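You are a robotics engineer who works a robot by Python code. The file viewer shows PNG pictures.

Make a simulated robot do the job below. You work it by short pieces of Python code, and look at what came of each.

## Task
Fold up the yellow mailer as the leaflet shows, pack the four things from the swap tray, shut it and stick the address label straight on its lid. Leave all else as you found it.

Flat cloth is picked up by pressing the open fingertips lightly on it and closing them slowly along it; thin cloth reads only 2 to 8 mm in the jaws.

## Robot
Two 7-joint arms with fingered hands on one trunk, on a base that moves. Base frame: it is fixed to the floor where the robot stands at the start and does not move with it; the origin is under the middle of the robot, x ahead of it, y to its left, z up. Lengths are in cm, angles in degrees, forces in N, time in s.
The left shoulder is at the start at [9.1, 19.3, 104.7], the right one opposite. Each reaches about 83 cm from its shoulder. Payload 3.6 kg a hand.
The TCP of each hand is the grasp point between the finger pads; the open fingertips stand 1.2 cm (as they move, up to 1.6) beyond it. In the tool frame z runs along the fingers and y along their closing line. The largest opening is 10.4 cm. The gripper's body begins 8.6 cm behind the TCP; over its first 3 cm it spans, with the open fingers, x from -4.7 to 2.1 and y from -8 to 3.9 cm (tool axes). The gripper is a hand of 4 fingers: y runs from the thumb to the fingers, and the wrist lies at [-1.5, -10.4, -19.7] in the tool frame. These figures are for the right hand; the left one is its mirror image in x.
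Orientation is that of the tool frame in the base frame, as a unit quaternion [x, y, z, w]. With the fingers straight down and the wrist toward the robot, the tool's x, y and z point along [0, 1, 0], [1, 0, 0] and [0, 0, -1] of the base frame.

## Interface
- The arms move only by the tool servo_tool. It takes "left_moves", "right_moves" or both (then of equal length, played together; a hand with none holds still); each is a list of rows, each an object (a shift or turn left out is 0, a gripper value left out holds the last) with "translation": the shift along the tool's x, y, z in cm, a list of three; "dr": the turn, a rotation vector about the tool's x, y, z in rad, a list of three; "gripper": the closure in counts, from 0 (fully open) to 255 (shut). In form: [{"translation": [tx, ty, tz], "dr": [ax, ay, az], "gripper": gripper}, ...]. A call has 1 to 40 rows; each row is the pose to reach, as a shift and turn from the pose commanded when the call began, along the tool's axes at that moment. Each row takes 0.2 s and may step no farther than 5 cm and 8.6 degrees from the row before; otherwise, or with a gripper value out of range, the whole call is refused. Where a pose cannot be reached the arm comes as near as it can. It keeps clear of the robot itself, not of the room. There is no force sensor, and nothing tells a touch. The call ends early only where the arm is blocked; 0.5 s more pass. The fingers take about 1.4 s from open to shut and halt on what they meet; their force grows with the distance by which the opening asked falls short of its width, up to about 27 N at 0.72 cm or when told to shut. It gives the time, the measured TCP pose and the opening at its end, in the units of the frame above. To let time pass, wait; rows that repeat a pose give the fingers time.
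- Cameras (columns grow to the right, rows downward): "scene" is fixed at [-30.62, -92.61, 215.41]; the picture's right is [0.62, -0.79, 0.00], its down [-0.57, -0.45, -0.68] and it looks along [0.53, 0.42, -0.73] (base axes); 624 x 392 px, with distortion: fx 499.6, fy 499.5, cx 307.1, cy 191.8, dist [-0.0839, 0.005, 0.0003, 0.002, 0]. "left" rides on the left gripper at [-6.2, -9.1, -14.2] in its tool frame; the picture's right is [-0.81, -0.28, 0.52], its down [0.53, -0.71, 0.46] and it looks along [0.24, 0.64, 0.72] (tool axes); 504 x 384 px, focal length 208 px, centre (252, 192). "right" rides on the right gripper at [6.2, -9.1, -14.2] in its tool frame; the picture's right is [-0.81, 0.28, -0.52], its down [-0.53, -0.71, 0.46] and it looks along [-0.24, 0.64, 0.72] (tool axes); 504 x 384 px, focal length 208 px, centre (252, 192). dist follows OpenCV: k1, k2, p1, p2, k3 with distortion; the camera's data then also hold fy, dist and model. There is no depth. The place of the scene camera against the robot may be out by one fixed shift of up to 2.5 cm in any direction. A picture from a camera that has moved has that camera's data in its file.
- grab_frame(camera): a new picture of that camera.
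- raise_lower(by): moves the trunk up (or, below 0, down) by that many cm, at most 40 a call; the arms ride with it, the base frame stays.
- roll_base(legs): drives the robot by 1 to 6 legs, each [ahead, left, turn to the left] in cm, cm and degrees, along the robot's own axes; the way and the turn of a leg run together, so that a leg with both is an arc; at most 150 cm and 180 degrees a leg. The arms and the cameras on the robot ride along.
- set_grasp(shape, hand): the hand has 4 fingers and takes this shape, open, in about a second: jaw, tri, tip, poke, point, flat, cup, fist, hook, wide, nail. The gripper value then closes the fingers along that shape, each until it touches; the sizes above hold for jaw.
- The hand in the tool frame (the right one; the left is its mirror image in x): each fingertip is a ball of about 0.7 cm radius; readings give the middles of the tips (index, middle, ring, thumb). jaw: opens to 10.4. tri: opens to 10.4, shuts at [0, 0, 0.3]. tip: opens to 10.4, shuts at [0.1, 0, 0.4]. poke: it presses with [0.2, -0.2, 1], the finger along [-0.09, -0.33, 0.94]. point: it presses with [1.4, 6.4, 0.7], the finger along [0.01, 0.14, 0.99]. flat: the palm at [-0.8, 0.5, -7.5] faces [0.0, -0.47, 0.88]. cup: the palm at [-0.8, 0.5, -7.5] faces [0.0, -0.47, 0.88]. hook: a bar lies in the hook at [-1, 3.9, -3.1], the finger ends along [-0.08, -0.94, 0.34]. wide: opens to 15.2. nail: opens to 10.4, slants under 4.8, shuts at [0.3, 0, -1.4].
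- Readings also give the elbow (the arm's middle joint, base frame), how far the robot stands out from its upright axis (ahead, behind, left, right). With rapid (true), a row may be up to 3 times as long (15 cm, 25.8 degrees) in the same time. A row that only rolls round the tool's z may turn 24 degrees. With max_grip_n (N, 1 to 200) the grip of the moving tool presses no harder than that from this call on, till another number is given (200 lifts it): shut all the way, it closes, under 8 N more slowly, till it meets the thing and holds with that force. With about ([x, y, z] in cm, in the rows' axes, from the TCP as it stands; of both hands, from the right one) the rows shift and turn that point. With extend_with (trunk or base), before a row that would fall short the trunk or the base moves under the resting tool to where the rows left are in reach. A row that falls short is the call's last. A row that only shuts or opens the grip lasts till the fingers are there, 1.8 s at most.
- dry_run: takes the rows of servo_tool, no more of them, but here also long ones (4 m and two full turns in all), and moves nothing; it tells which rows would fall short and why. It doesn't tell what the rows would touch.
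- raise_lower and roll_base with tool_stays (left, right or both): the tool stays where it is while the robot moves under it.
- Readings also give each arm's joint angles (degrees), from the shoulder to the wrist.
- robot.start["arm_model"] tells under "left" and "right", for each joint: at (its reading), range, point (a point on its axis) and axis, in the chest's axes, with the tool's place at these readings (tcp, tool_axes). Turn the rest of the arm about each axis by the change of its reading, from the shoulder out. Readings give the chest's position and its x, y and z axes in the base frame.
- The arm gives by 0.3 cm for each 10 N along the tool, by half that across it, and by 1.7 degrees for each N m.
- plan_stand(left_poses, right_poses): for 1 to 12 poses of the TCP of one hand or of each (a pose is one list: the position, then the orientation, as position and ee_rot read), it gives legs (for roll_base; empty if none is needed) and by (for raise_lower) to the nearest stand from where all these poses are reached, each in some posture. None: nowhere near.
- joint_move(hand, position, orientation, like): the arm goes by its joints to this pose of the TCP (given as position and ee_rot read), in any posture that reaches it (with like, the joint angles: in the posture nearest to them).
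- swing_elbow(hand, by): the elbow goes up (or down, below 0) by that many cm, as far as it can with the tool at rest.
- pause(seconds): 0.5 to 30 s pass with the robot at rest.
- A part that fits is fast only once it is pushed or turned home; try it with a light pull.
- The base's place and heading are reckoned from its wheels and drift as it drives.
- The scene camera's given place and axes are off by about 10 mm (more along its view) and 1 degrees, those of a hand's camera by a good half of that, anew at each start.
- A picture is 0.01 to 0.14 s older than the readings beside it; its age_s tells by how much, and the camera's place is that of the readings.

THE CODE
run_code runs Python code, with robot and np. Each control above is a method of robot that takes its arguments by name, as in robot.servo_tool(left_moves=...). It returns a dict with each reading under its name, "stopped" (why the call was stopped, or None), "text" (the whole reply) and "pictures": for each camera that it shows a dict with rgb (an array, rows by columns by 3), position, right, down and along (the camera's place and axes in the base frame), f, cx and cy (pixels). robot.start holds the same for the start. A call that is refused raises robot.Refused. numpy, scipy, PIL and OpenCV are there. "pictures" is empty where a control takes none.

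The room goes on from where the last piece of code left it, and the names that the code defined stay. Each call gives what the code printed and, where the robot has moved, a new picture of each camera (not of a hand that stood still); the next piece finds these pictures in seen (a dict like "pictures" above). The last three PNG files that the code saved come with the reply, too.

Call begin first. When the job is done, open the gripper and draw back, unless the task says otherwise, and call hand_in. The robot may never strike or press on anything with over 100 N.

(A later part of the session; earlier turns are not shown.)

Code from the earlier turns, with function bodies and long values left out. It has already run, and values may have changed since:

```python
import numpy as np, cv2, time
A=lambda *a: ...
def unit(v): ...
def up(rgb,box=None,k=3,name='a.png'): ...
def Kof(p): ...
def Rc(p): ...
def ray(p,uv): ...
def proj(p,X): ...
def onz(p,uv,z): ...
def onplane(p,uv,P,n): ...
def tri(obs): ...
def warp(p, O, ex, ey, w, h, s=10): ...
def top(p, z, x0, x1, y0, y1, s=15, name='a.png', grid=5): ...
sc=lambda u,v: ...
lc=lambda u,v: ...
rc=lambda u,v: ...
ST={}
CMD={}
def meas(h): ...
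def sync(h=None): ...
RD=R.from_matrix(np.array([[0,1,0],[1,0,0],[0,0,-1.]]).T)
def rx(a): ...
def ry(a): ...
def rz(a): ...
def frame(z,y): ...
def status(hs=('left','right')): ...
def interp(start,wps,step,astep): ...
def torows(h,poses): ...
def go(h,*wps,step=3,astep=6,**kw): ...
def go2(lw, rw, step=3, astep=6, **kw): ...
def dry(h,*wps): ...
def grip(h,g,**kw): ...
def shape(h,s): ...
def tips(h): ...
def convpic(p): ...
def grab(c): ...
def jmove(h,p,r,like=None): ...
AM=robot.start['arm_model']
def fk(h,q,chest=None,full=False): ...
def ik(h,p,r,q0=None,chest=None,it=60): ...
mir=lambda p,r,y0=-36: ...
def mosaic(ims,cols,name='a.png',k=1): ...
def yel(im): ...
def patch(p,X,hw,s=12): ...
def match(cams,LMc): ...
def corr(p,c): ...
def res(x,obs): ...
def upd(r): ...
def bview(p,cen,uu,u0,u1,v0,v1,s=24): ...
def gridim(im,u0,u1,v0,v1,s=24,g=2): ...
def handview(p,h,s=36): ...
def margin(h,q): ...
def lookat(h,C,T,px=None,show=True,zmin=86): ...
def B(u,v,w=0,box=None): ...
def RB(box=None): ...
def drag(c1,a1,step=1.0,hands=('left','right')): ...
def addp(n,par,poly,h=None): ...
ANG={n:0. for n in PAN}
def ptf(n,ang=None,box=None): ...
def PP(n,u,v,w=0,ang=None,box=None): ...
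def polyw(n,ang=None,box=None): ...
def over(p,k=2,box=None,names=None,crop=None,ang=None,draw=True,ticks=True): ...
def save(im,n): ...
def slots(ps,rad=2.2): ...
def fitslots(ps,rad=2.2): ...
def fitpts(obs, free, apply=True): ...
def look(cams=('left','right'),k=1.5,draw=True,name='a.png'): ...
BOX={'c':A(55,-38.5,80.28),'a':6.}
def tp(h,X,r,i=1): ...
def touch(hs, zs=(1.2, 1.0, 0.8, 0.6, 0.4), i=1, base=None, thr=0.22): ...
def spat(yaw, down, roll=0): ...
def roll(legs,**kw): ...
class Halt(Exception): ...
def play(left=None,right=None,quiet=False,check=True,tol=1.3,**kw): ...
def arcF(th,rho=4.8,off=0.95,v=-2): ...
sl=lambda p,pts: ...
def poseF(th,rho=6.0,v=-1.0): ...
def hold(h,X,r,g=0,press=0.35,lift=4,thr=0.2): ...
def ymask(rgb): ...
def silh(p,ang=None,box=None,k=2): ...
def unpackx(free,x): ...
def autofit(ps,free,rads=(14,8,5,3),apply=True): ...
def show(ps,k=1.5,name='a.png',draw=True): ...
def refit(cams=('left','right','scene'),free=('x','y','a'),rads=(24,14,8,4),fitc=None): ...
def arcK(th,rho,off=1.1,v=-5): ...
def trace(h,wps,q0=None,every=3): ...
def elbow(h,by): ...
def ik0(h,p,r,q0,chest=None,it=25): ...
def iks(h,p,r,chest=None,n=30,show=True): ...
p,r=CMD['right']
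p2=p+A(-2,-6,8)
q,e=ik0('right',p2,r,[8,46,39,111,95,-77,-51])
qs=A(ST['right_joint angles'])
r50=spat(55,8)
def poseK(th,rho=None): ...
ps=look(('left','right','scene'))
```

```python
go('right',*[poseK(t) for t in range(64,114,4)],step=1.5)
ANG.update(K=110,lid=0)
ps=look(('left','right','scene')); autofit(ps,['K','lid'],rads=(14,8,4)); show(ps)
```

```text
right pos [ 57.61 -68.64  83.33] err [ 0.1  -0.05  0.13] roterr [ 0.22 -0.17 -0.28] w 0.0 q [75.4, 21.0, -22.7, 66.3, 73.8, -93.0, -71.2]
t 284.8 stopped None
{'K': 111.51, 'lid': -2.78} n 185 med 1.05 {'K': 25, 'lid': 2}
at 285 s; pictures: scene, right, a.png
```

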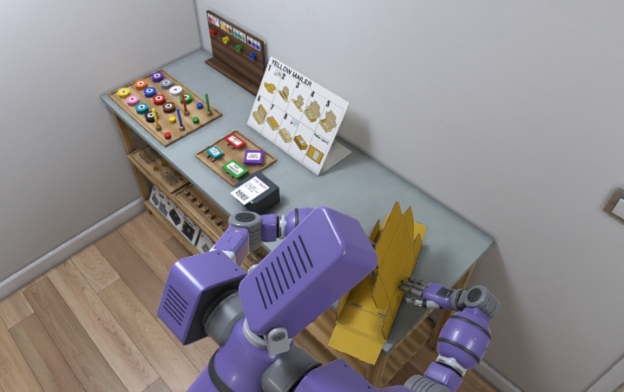

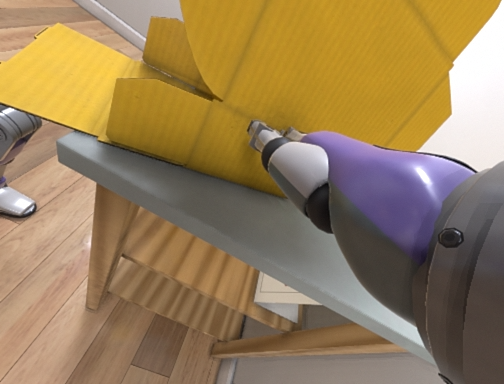

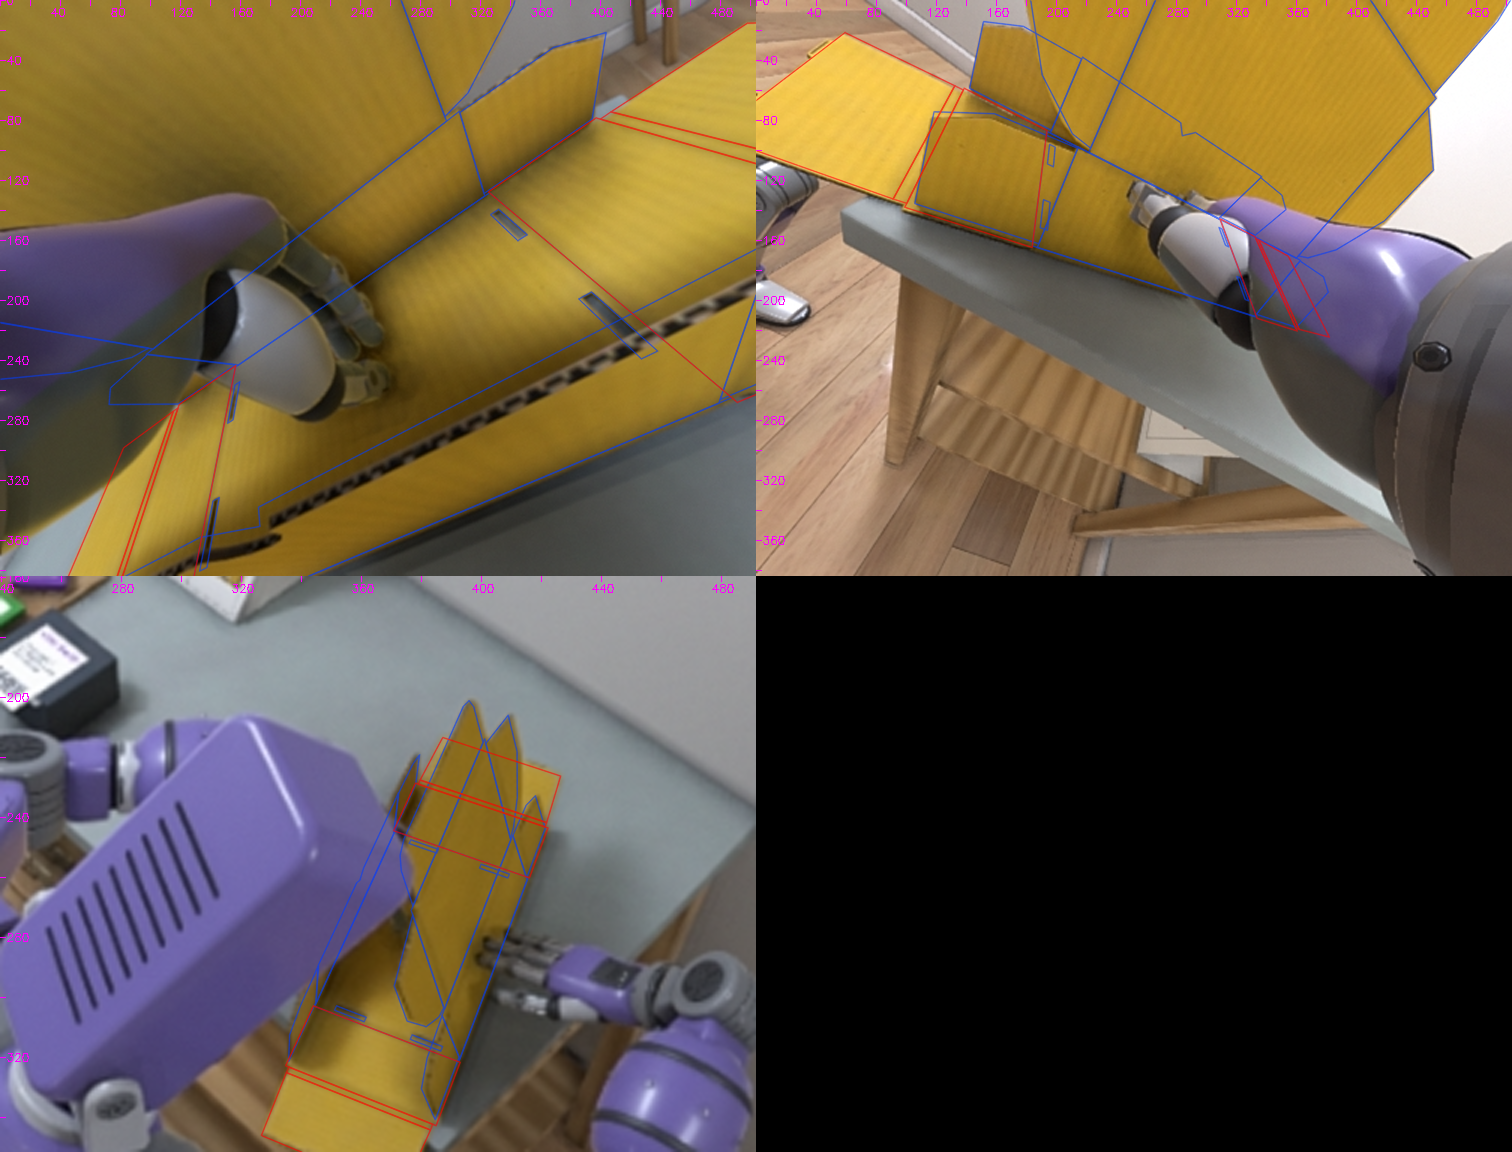

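```python
go('right',*[poseK(t) for t in (116,120,124.5)],step=1.5)
ANG.update(K=123,lid=-5)
ps=[grab(c) for c in ('left','right','scene')]; autofit(ps,['K','lid'],rads=(14,8,4))
go('right',*[poseK(t) for t in (115,105,95,85,72)],step=1.5)
upd(robot.pause(seconds=1.5))
ANG.update(K=92,lid=0)
ps=[grab(c) for c in ('left','right','scene')]; autofit(ps,['K','lid'],rads=(14,8,4)); show(ps)
```

```text
right pos [ 57.33 -67.63  83.02] err [ 0.1  -0.32 -0.01] roterr [ 0.1  -0.06 -0.39] w 0.0 q [74.7, 20.2, -23.2, 67.5, 73.1, -92.3, -69.9]
t 285.9 stopped None
{'K': 119.52, 'lid': -7.2} n 192 med 0.71 {'K': 25, 'lid': 1}
right pos [ 59.14 -72.8   82.95] err [-0.07 -0.02  0.41] roterr [ 1.5  -0.44 -0.18] w 0.0 q [79.0, 22.6, -21.3, 56.2, 75.5, -94.2, -79.7]
t 287.6 stopped None
{'K': 89.5, 'lid': -1.56} n 126 med 0.85 {'K': 9, 'lid': 6}
at 289 s; pictures: scene, right, a.png
```

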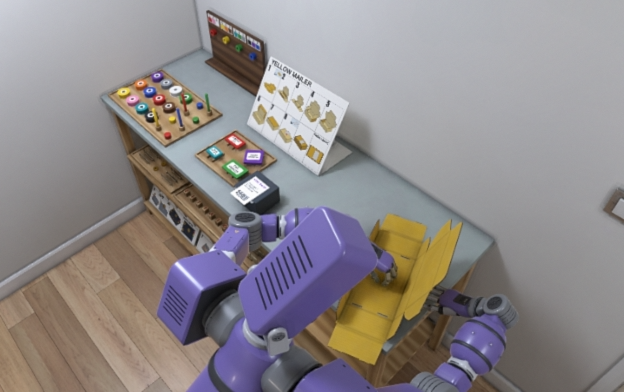

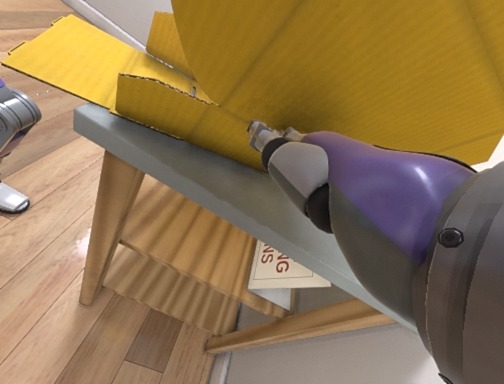

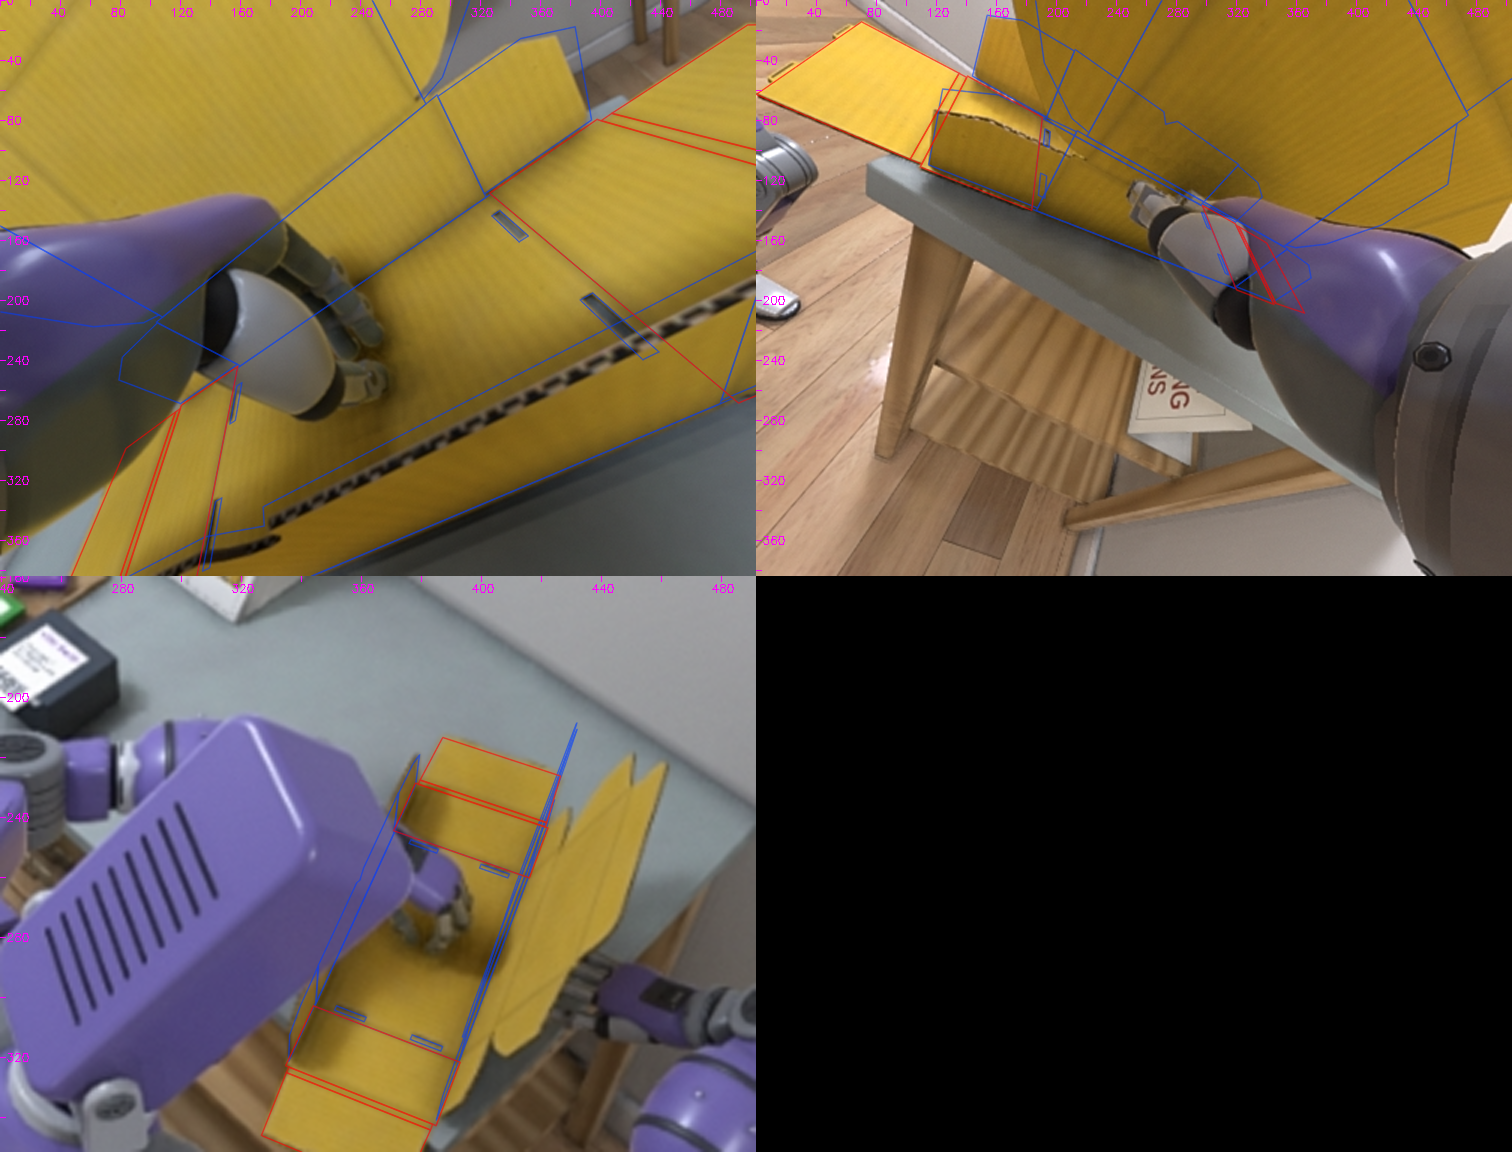

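```python
ANG.update(K=73,lid=0); autofit(ps,['K','lid'],rads=(14,8,4))
go('right',poseK(60,6.5),poseK(50,7),(poseK(50,7)[0]+A(0,-4,0),None),step=1.5)
upd(robot.pause(seconds=1.5))
ps=[grab(c) for c in ('left','right','scene')]; autofit(ps,['K','lid','tuck'],rads=(24,14,8,4)); show(ps)
```

```text
{'K': 69.93, 'lid': 0.68} n 163 med 0.63 {'K': 9, 'lid': 2}
right pos [ 57.7  -78.36  81.02] err [ 0.05 -0.13 -0.1 ] roterr [-0.02 -0.02  0.22] w 0.0 q [70.2, 29.1, -14.6, 62.1, 78.2, -90.4, -77.1]
t 290.7 stopped None
{'K': 61.56, 'lid': 1.02, 'tuck': 41.8} n 156 med 0.64 {'K': 6, 'lid': 2, 'tuck': 5}
at 292 s; pictures: scene, right, a.png
```

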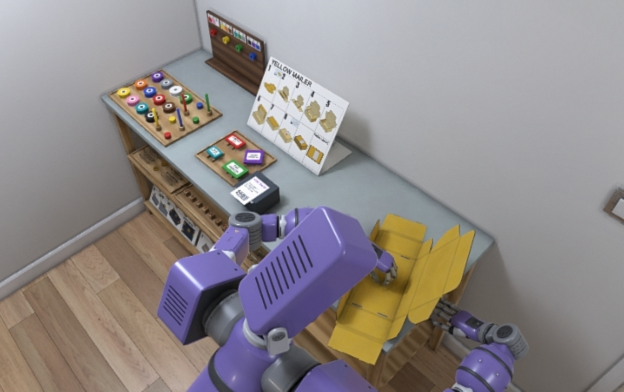

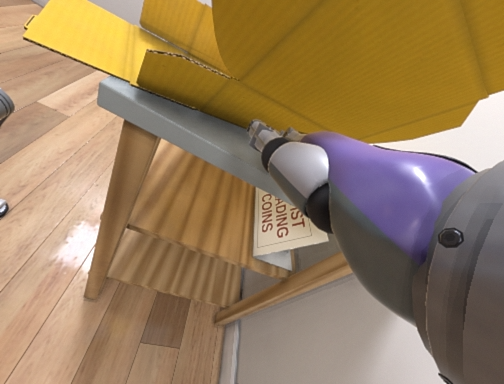

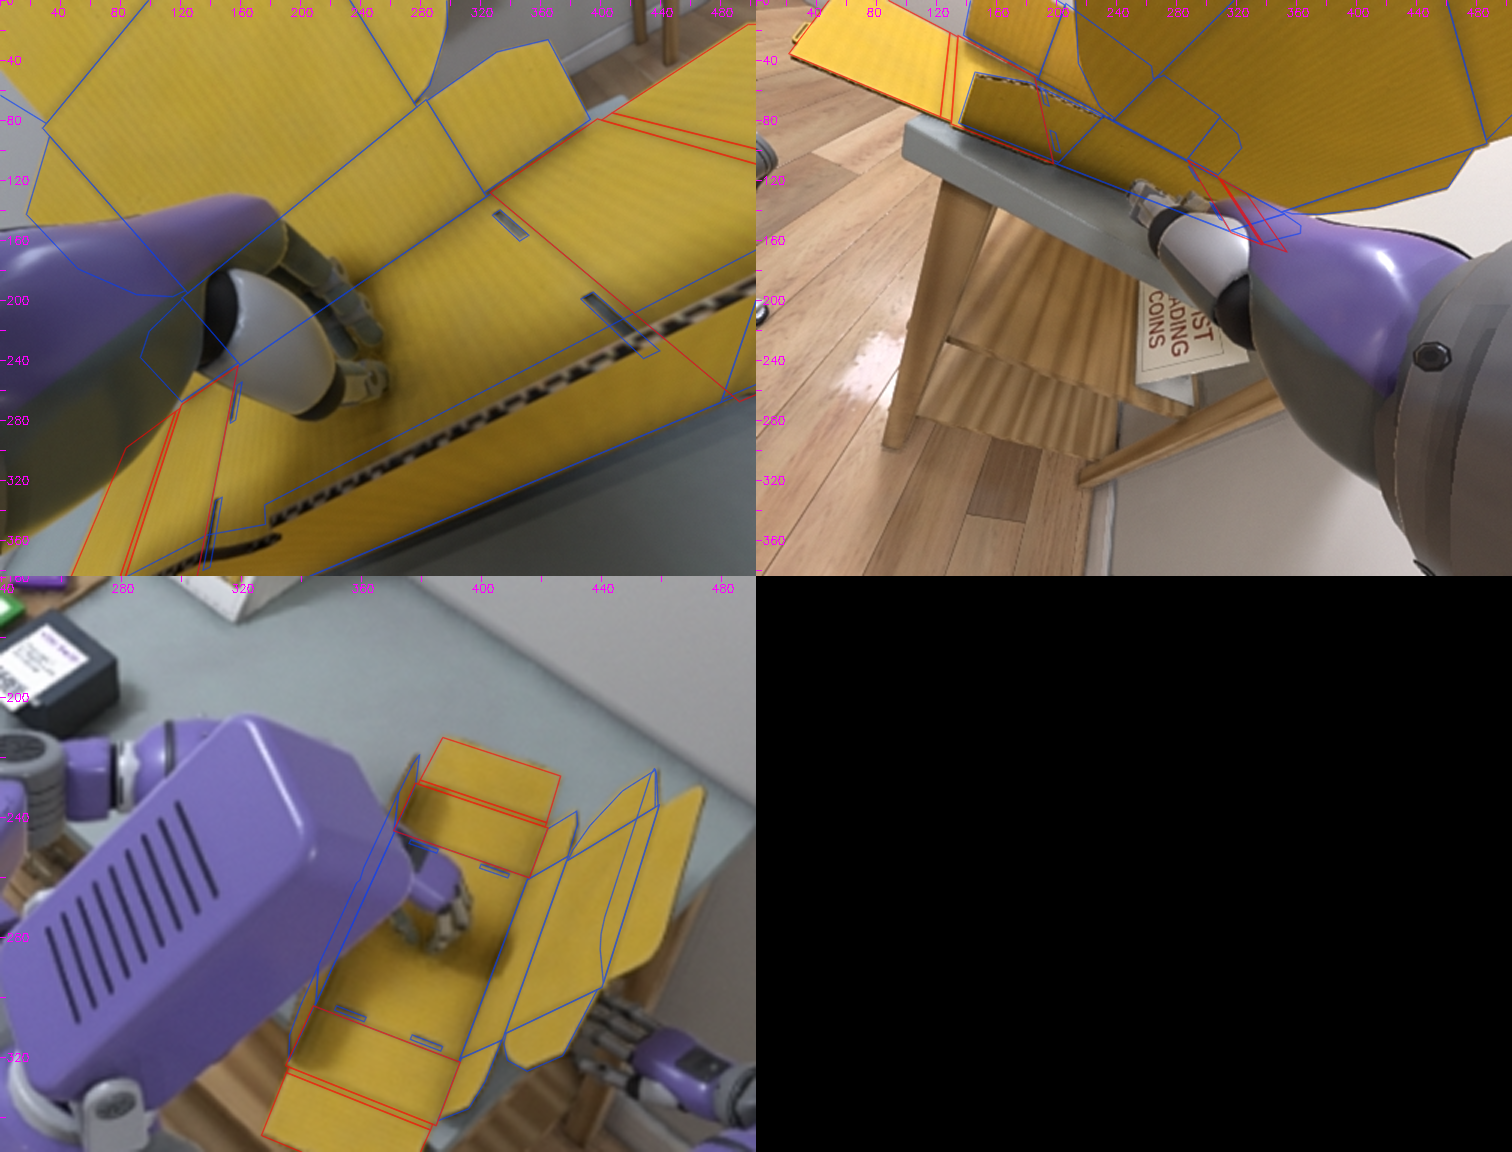

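```python
ANG['tuck']=0
def measK(K,lid=0):
    ANG.update(K=K,lid=lid); ps=[grab(c) for c in ('left','right','scene')]; autofit(ps,['K','lid'],rads=(24,14,8,4)); return ps
go('right',poseK(50,7),poseK(60,6.5),*[poseK(t,6) for t in (70,80,90,100,110,116,120,124.5)],step=1.5,quiet=True)
ps1=measK(119,-7)
upd(robot.pause(seconds=8))
go('right',*[poseK(t,6) for t in (115,105,95,85,72)],poseK(60,6.5),poseK(50,7),(poseK(50,7)[0]+A(0,-3,0),None),step=1.5,quiet=True)
upd(robot.pause(seconds=1.5))
ps=measK(70); show(ps)
```

```text
{'K': 120.0, 'lid': -8.04} n 199 med 0.89 {'K': 24, 'lid': 2}
{'K': 93.41, 'lid': -0.72} n 184 med 0.6 {'K': 24, 'lid': 2}
at 307 s; pictures: scene, right, left, a.png
```

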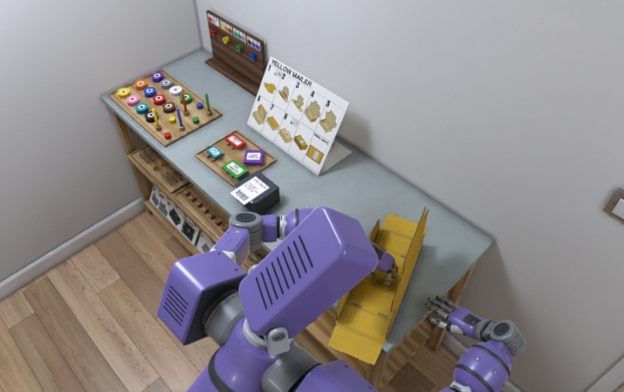

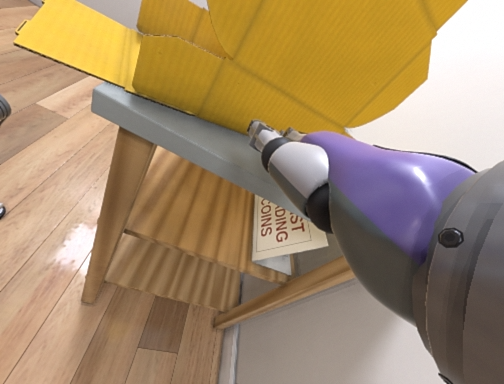

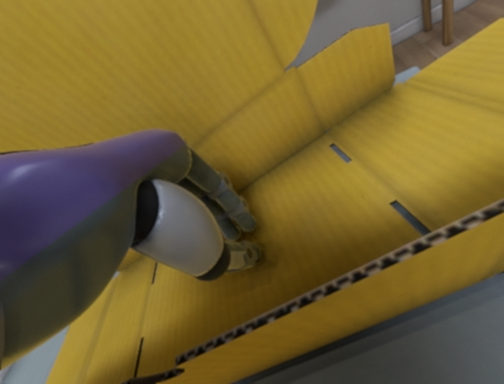

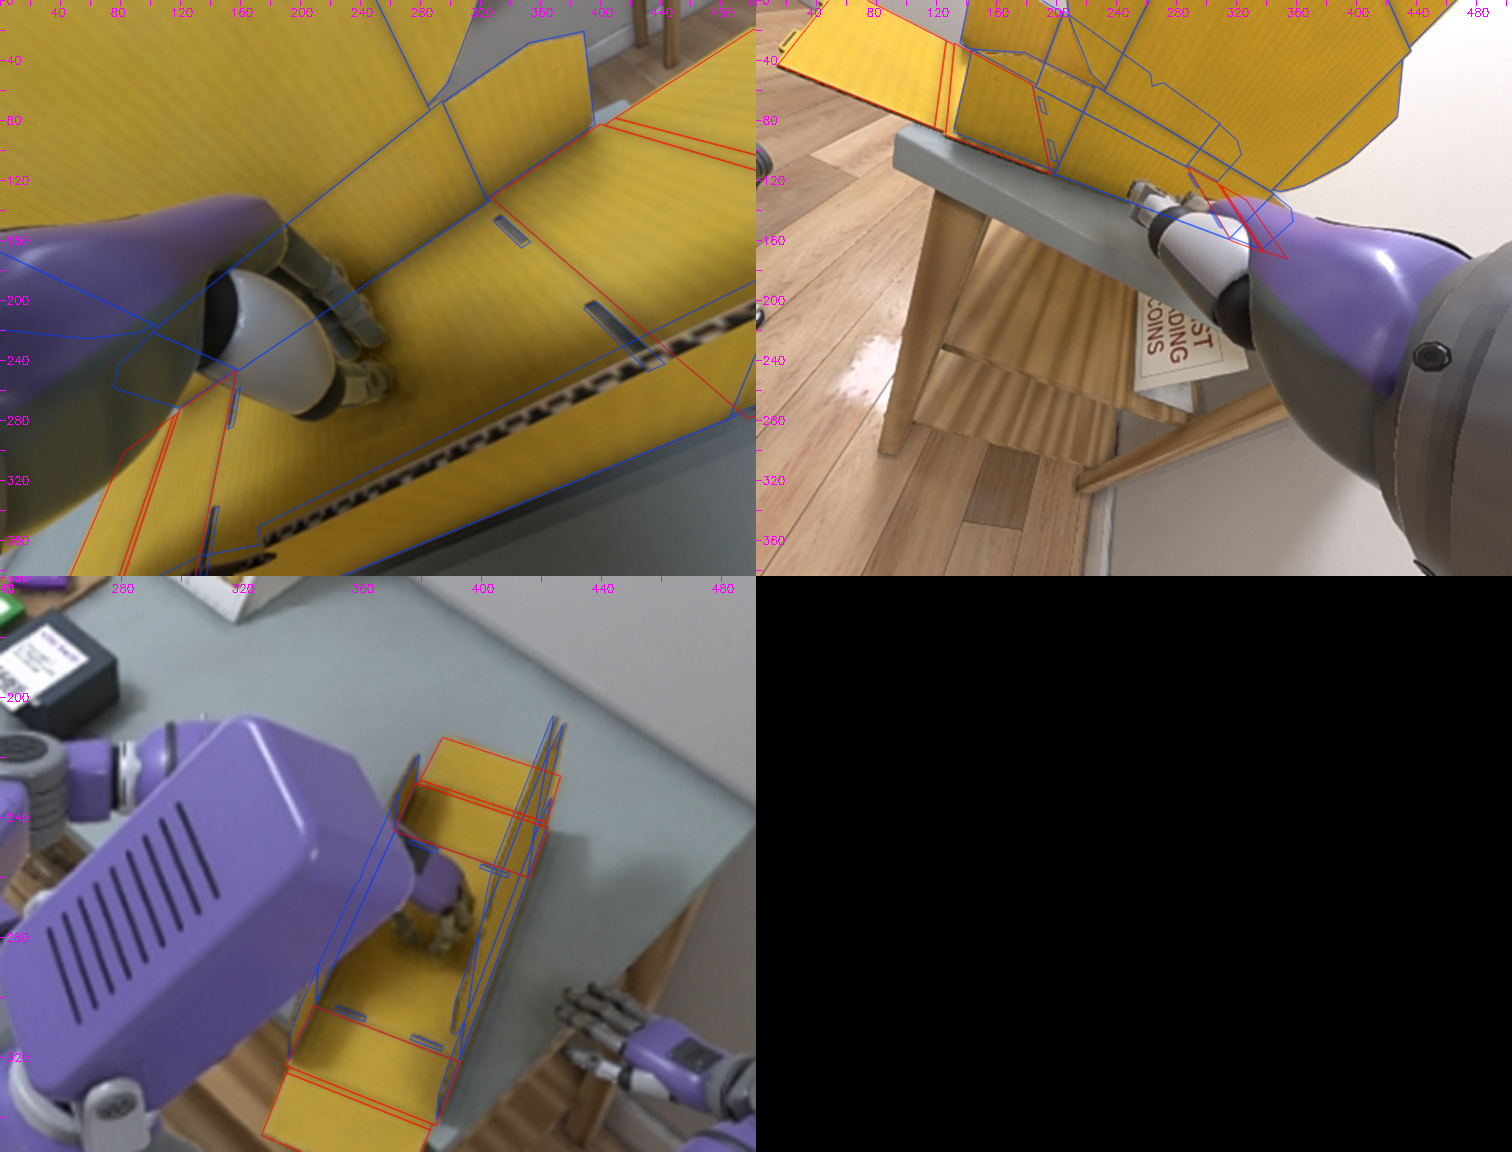

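```python
def withang(**k):
    a=dict(ANG); a.update(k); return a
def poseTab(h,name,phi,rho=6.0,z=3.3,head=None,pitch=28,off=0.95,roll_=0):
    sg=1 if name[-1]=='L' else -1; fr=name[0]=='F'
    u=(-7.65-z) if fr else (7.65+z)
    X=PP(name,u,sg*(11.7+rho),-off,withang(**{name:phi,'F':90,'K':90}))
    if head is None: head=-sg*((20+phi*2/3) if fr else (160-phi*2/3))
    return tp(h,X,spat(BOX['a']+head,pitch,roll_))
autofit(ps,['x','y','a'],rads=(8,4))
P=lambda f:poseTab('right','KtR',f)
go('right',(P(-25)[0]+A(2,-2,0),P(-25)[1]),P(-15),step=1.5,quiet=True)
go('right',*[P(f) for f in range(-10,121,5)],step=1.2)
ANG['KtR']=118
ps=[grab(c) for c in ('left','right','scene')]; show(ps)
```

```text
{'x': 58.3, 'y': -51.46, 'a': -68.72} n 179 med 0.6 {}
right pos [ 39.35 -57.65  81.7 ] err [-0.16  0.09  0.  ] roterr [ 0.25 -0.04  0.05] w 0.0 q [37.6, 11.1, -40.8, 132.7, -5.5, -99.8, 30.8]
t 315.6 stopped None
at 316 s; pictures: scene, right, a.png
```

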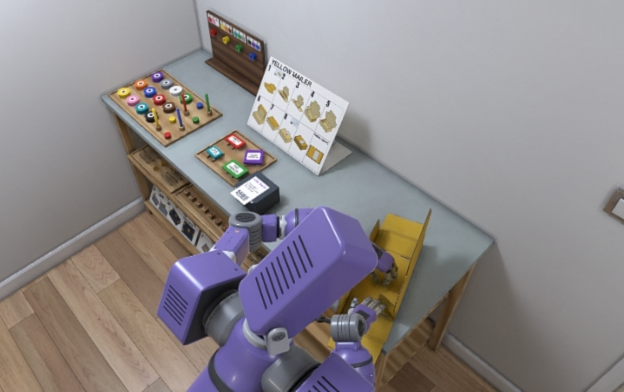

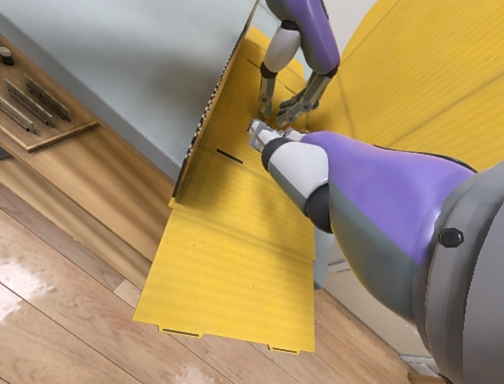

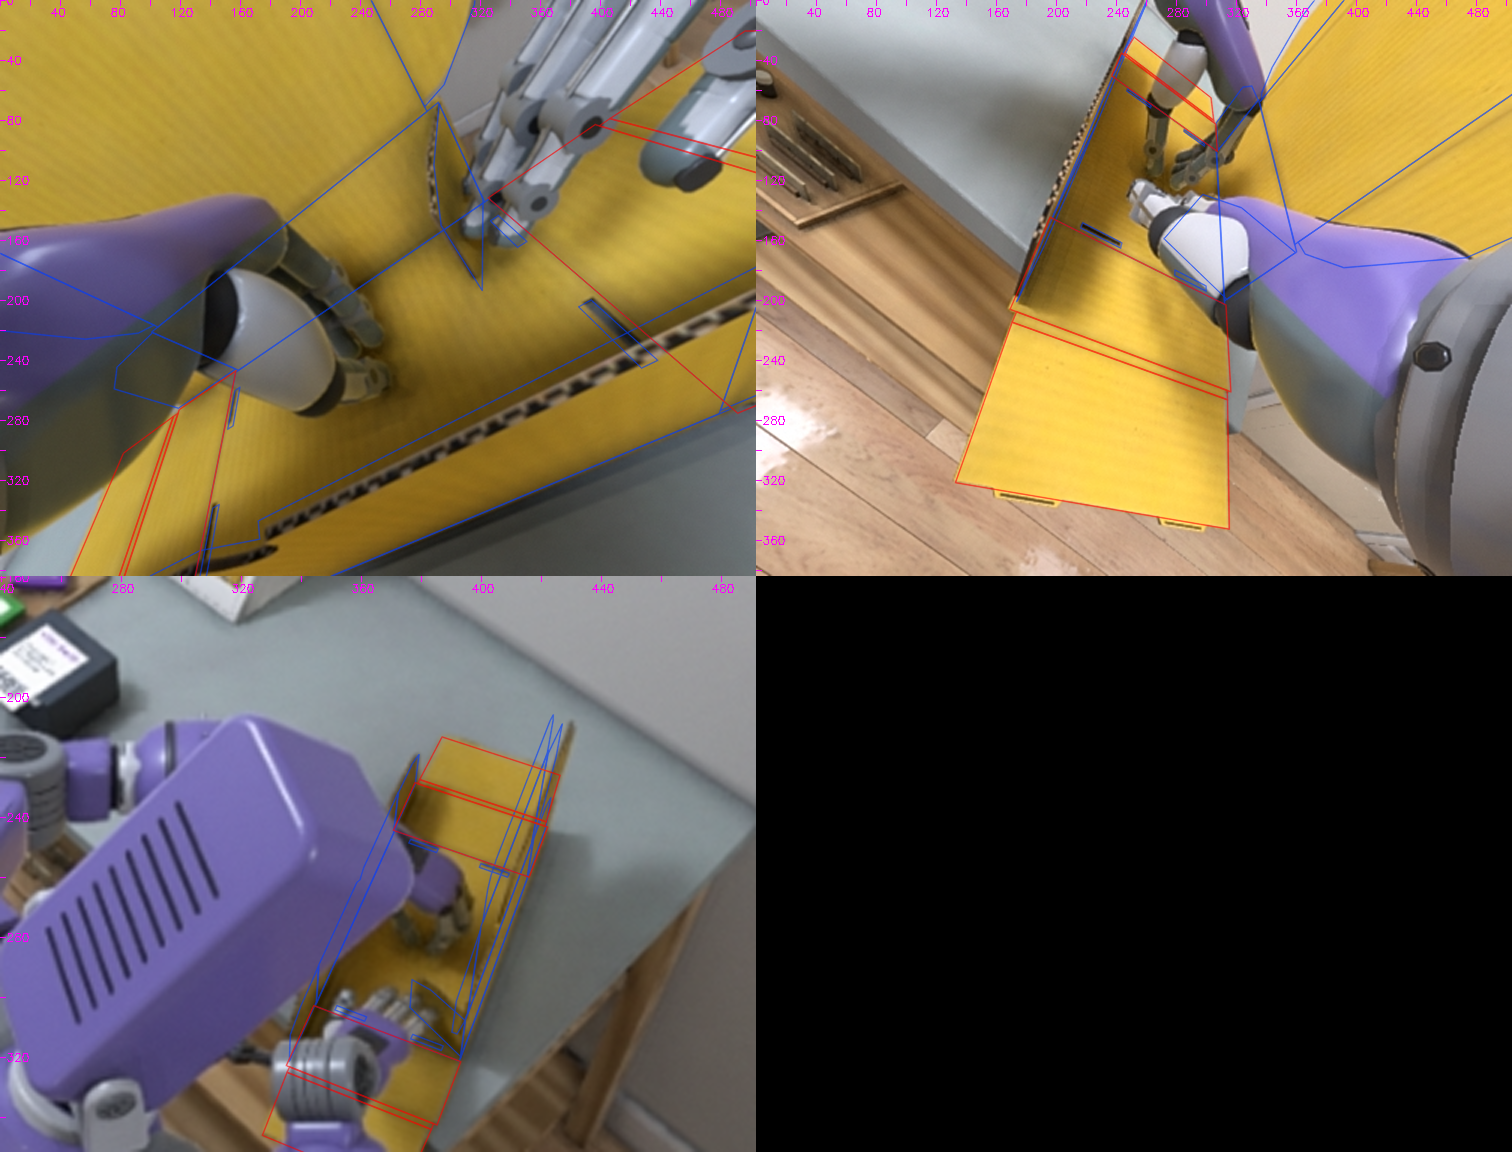

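```python
upd(robot.pause(seconds=7))
go('right',*[P(f) for f in (110,100,90,80,70,60)],step=1.2,quiet=True)
upd(robot.pause(seconds=1))
ANG['KtR']=92; ANG['K']=91
ps=[grab(c) for c in ('left','right','scene')]; show(ps)
save(over(ps[0],4,crop=(240,20,460,240)),'b.png')
```

```text
at 326 s; pictures: scene, right, a.png, b.png
```

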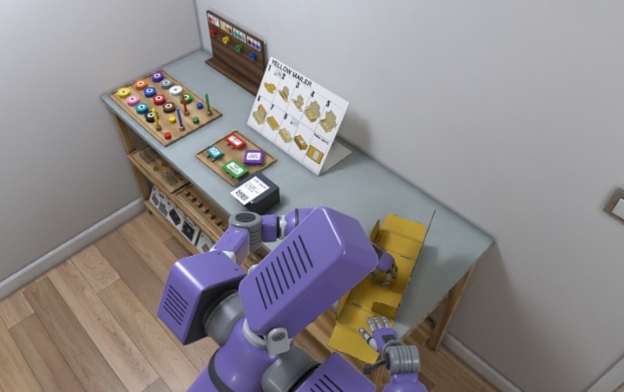

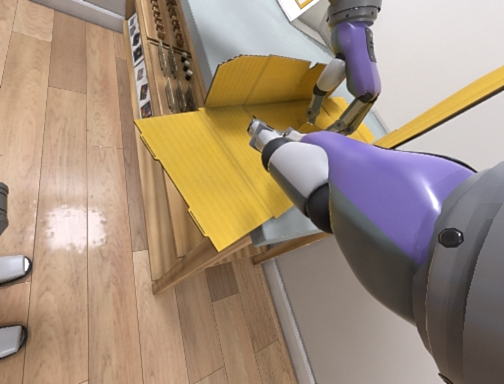

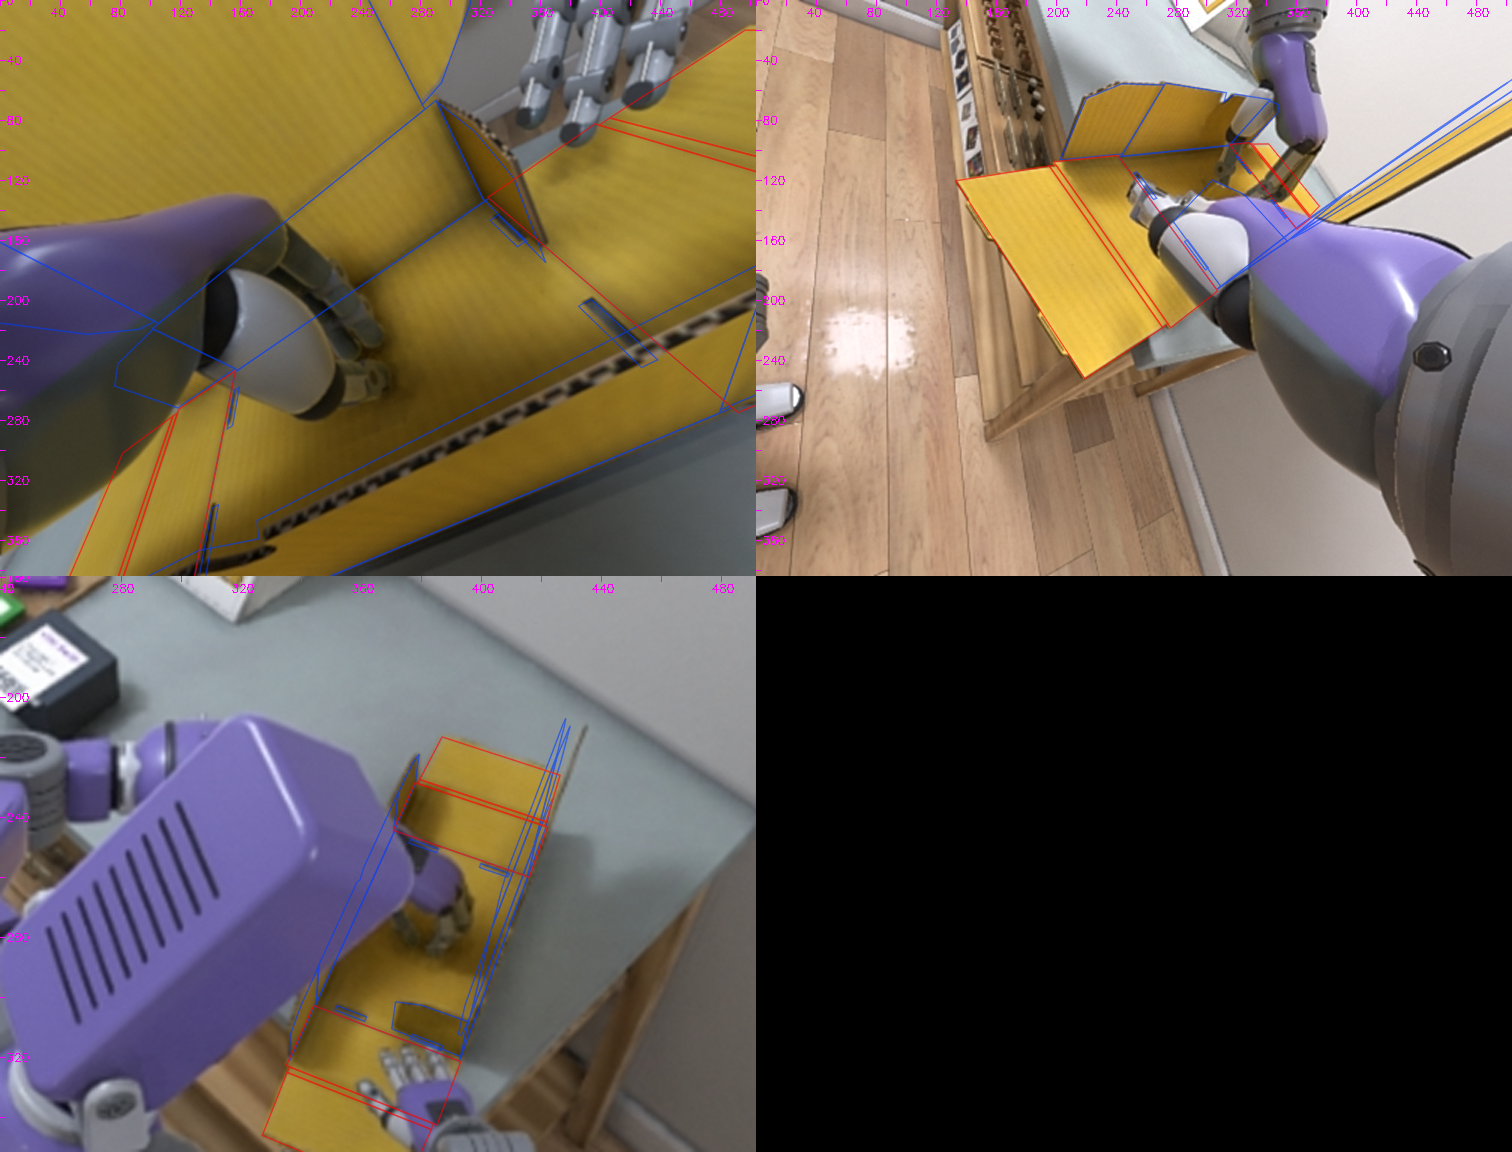

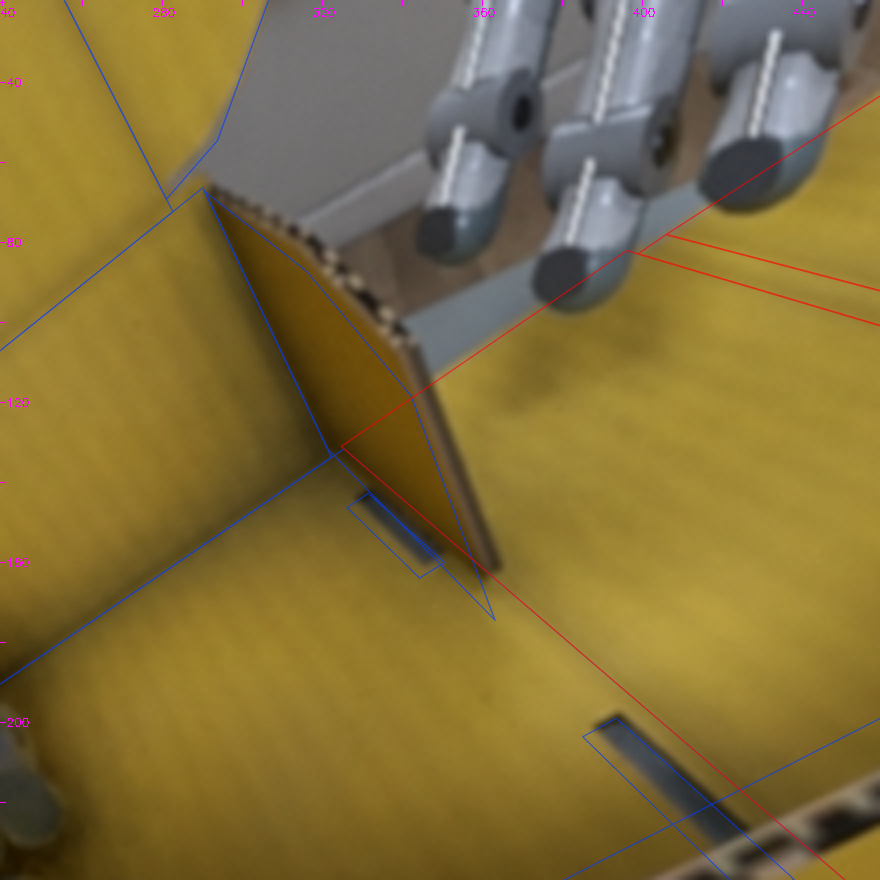

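```python
autofit(ps,['x','y','a','K','lid'],rads=(14,8,4))
fitpts([(ps[0],(360,164),'KtR',7.95,-19),(ps[0],(340,106),'KtR',13.2,-19)],['KtR'])
fitpts([(ps[1],(220,65),'FtR',-13.2,-19),(ps[1],(313,69),'F',-14,0)],['F'],apply=False)
upd(robot.pause(seconds=20))
ps2=[grab(c) for c in ('left','right','scene')]
autofit(ps2,['K','lid'],rads=(14,8,4))
mosaic([over(p,3,crop=(240,20,500,280),draw=False) for p in (ps[0],ps2[0])]+[over(p,3,crop=(180,20,440,280),draw=False) for p in (ps[1],ps2[1])],2)
```

```text
{'x': 58.23, 'y': -51.46, 'a': -68.78, 'K': 87.14, 'lid': -0.08} n 378 med 0.39 {'K': 51, 'lid': 61}
{'KtR': np.float64(91.0)} res [ 4.4  4.8 -0.2  1.6]
{'F': np.float64(90.9)} res [ 0.1  1.  -0.8 -0.8]
{'K': 87.11, 'lid': -0.03} n 360 med 0.38 {'K': 49, 'lid': 57}
at 346 s; pictures: scene, a.png
```

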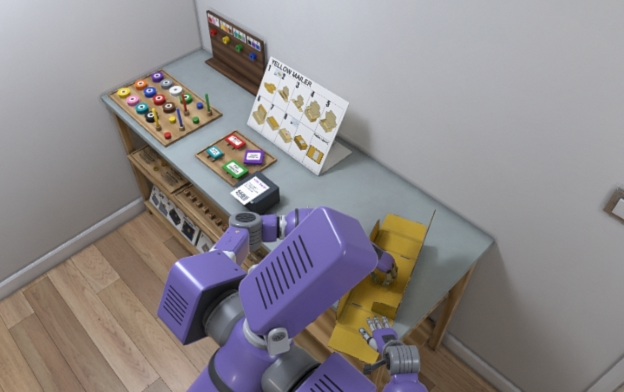

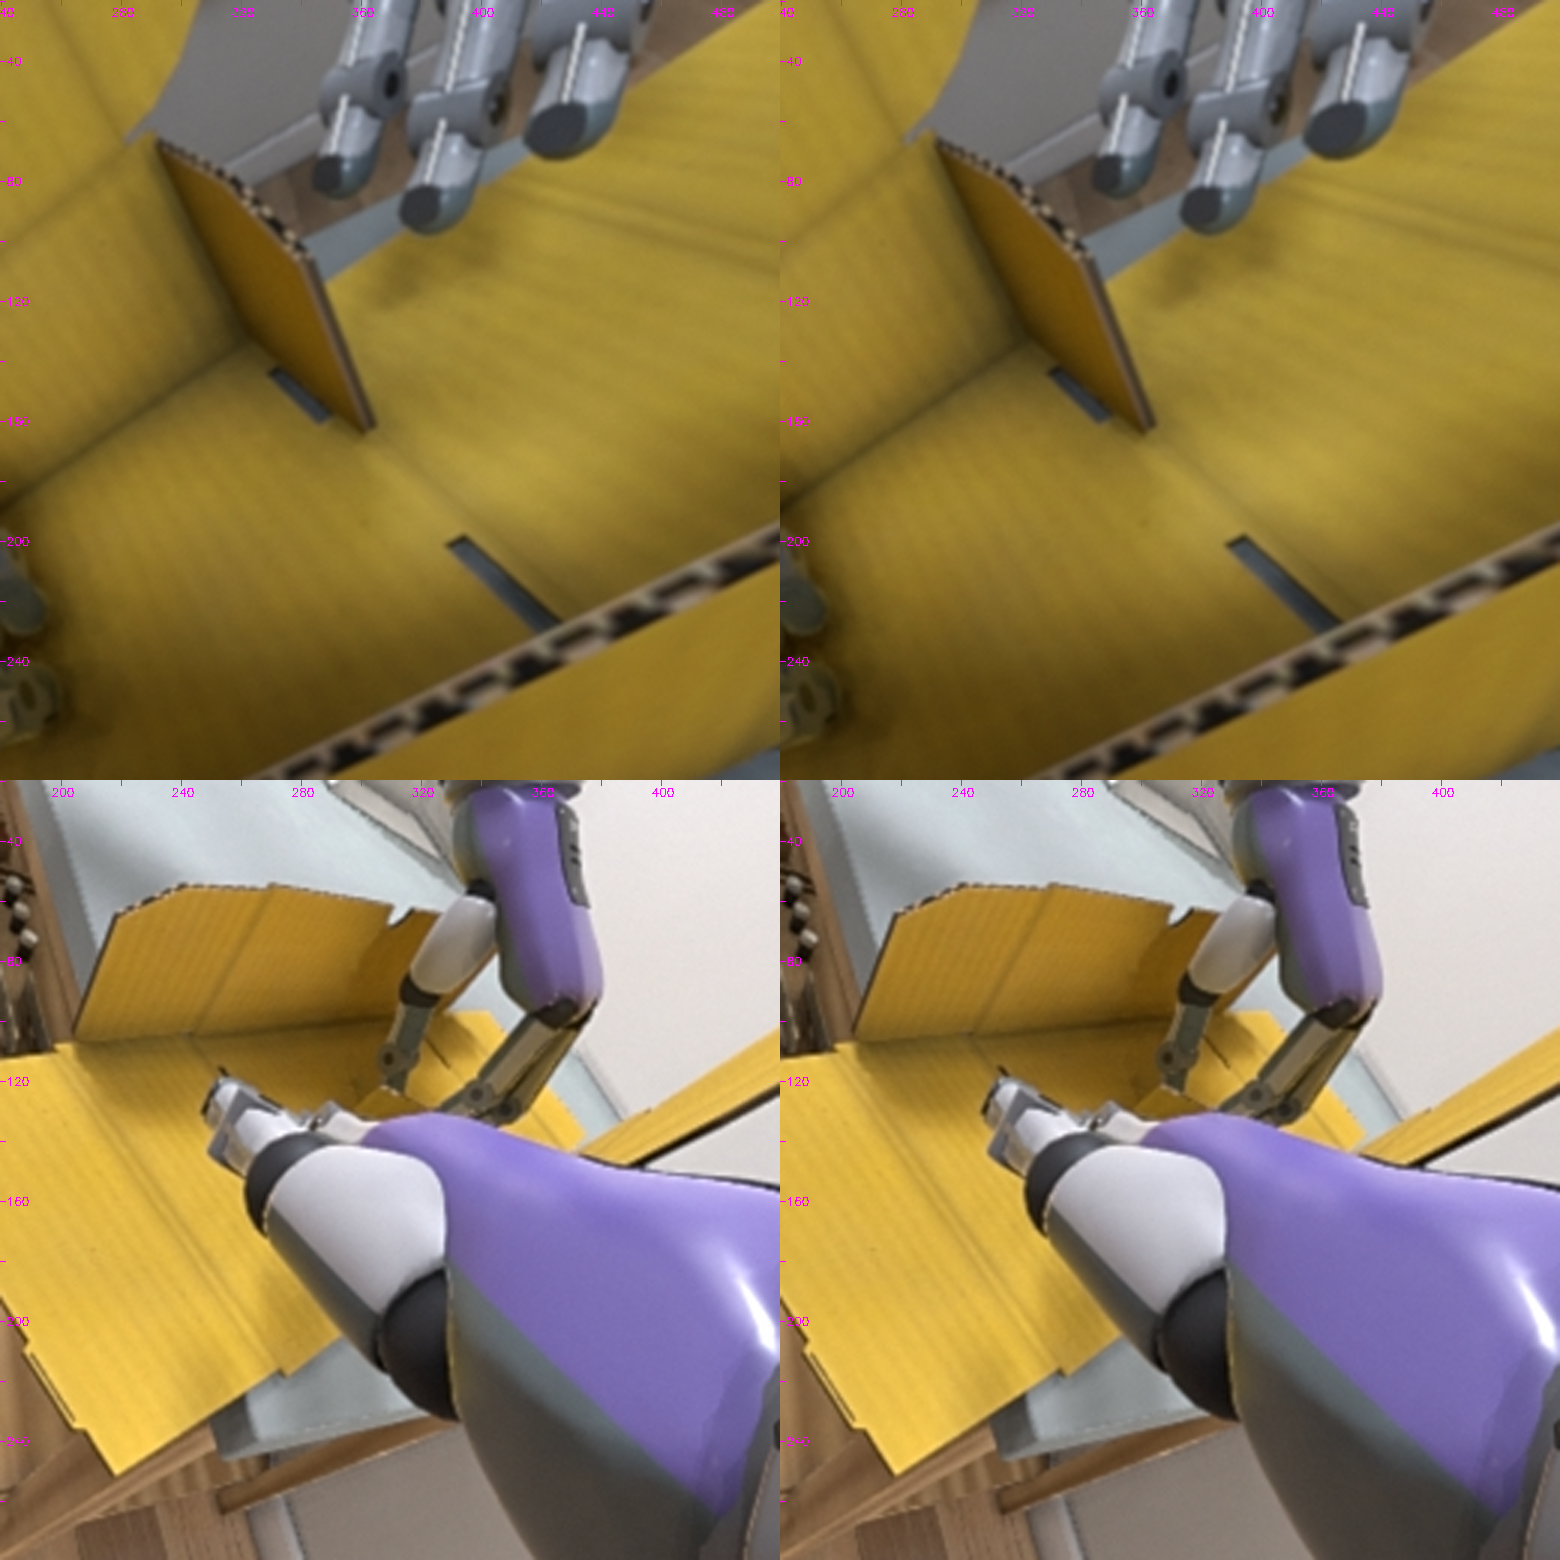

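```python
go('right',(CMD['right'][0]+A(-2,-6,4),None),tp('right',A(48,-82,102),spat(40,28)),quiet=True)
go('left',(CMD['left'][0]+A(0,0,11),None),quiet=True)
def pinchF(h,v,g=255):
    X=PP('F',-12.4,v,-0.1)
    go(h,(X+A(0,0,7),RB()*RD,160),(X,None),step=2,quiet=True)
    grip(h,g,max_grip_n=200,quiet=True); upd(robot.pause(seconds=0.5)); print(ST[h+'_gripper_width'],ST[h+'_fingertips'])
    go(h,(CMD[h][0]+A(0,0,0.1),None),quiet=True)
ANG['F']=89.5
pinchF('left',4.0)
drag((58,-46),-55,step=0.8,hands=('left',))
drag((57,-43),-30,step=1.0,hands=('left',))
r=upd(robot.roll_base(legs=[[-4,14,0]],tool_stays='left')); print(r['stopped'],ST['robot x, y, heading']); sync()
ps=refit(); show(ps)
```

```text
0.01 [[-0.6, 0.36, 0.36], [0.99, 0.38, 0.17], [2.7, 0.38, 0.04], [-0.08, -0.99, 0.32]]
left pos [ 56.7  -37.55  85.16] err [-0.1  -0.23  0.04] roterr [-0.15  0.07 -0.14] w 0.01 q [93.1, 51.9, -70.9, 89.7, 89.5, -53.5, -25.6]
t 357.8 stopped None
left pos [ 52.24 -35.73  85.18] err [-0.01 -0.09  0.06] roterr [-0.25 -0.03 -0.23] w 0.01 q [88.4, 62.6, -71.1, 110.9, 62.1, -51.1, 20.3]
t 359.9 stopped None
None [-9.29, -41.07, -6.4]
{'x': 57.33, 'y': -41.97, 'a': -26.89} n 350 med 0.78 {}
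at 363 s; pictures: scene, right, left, a.png
```

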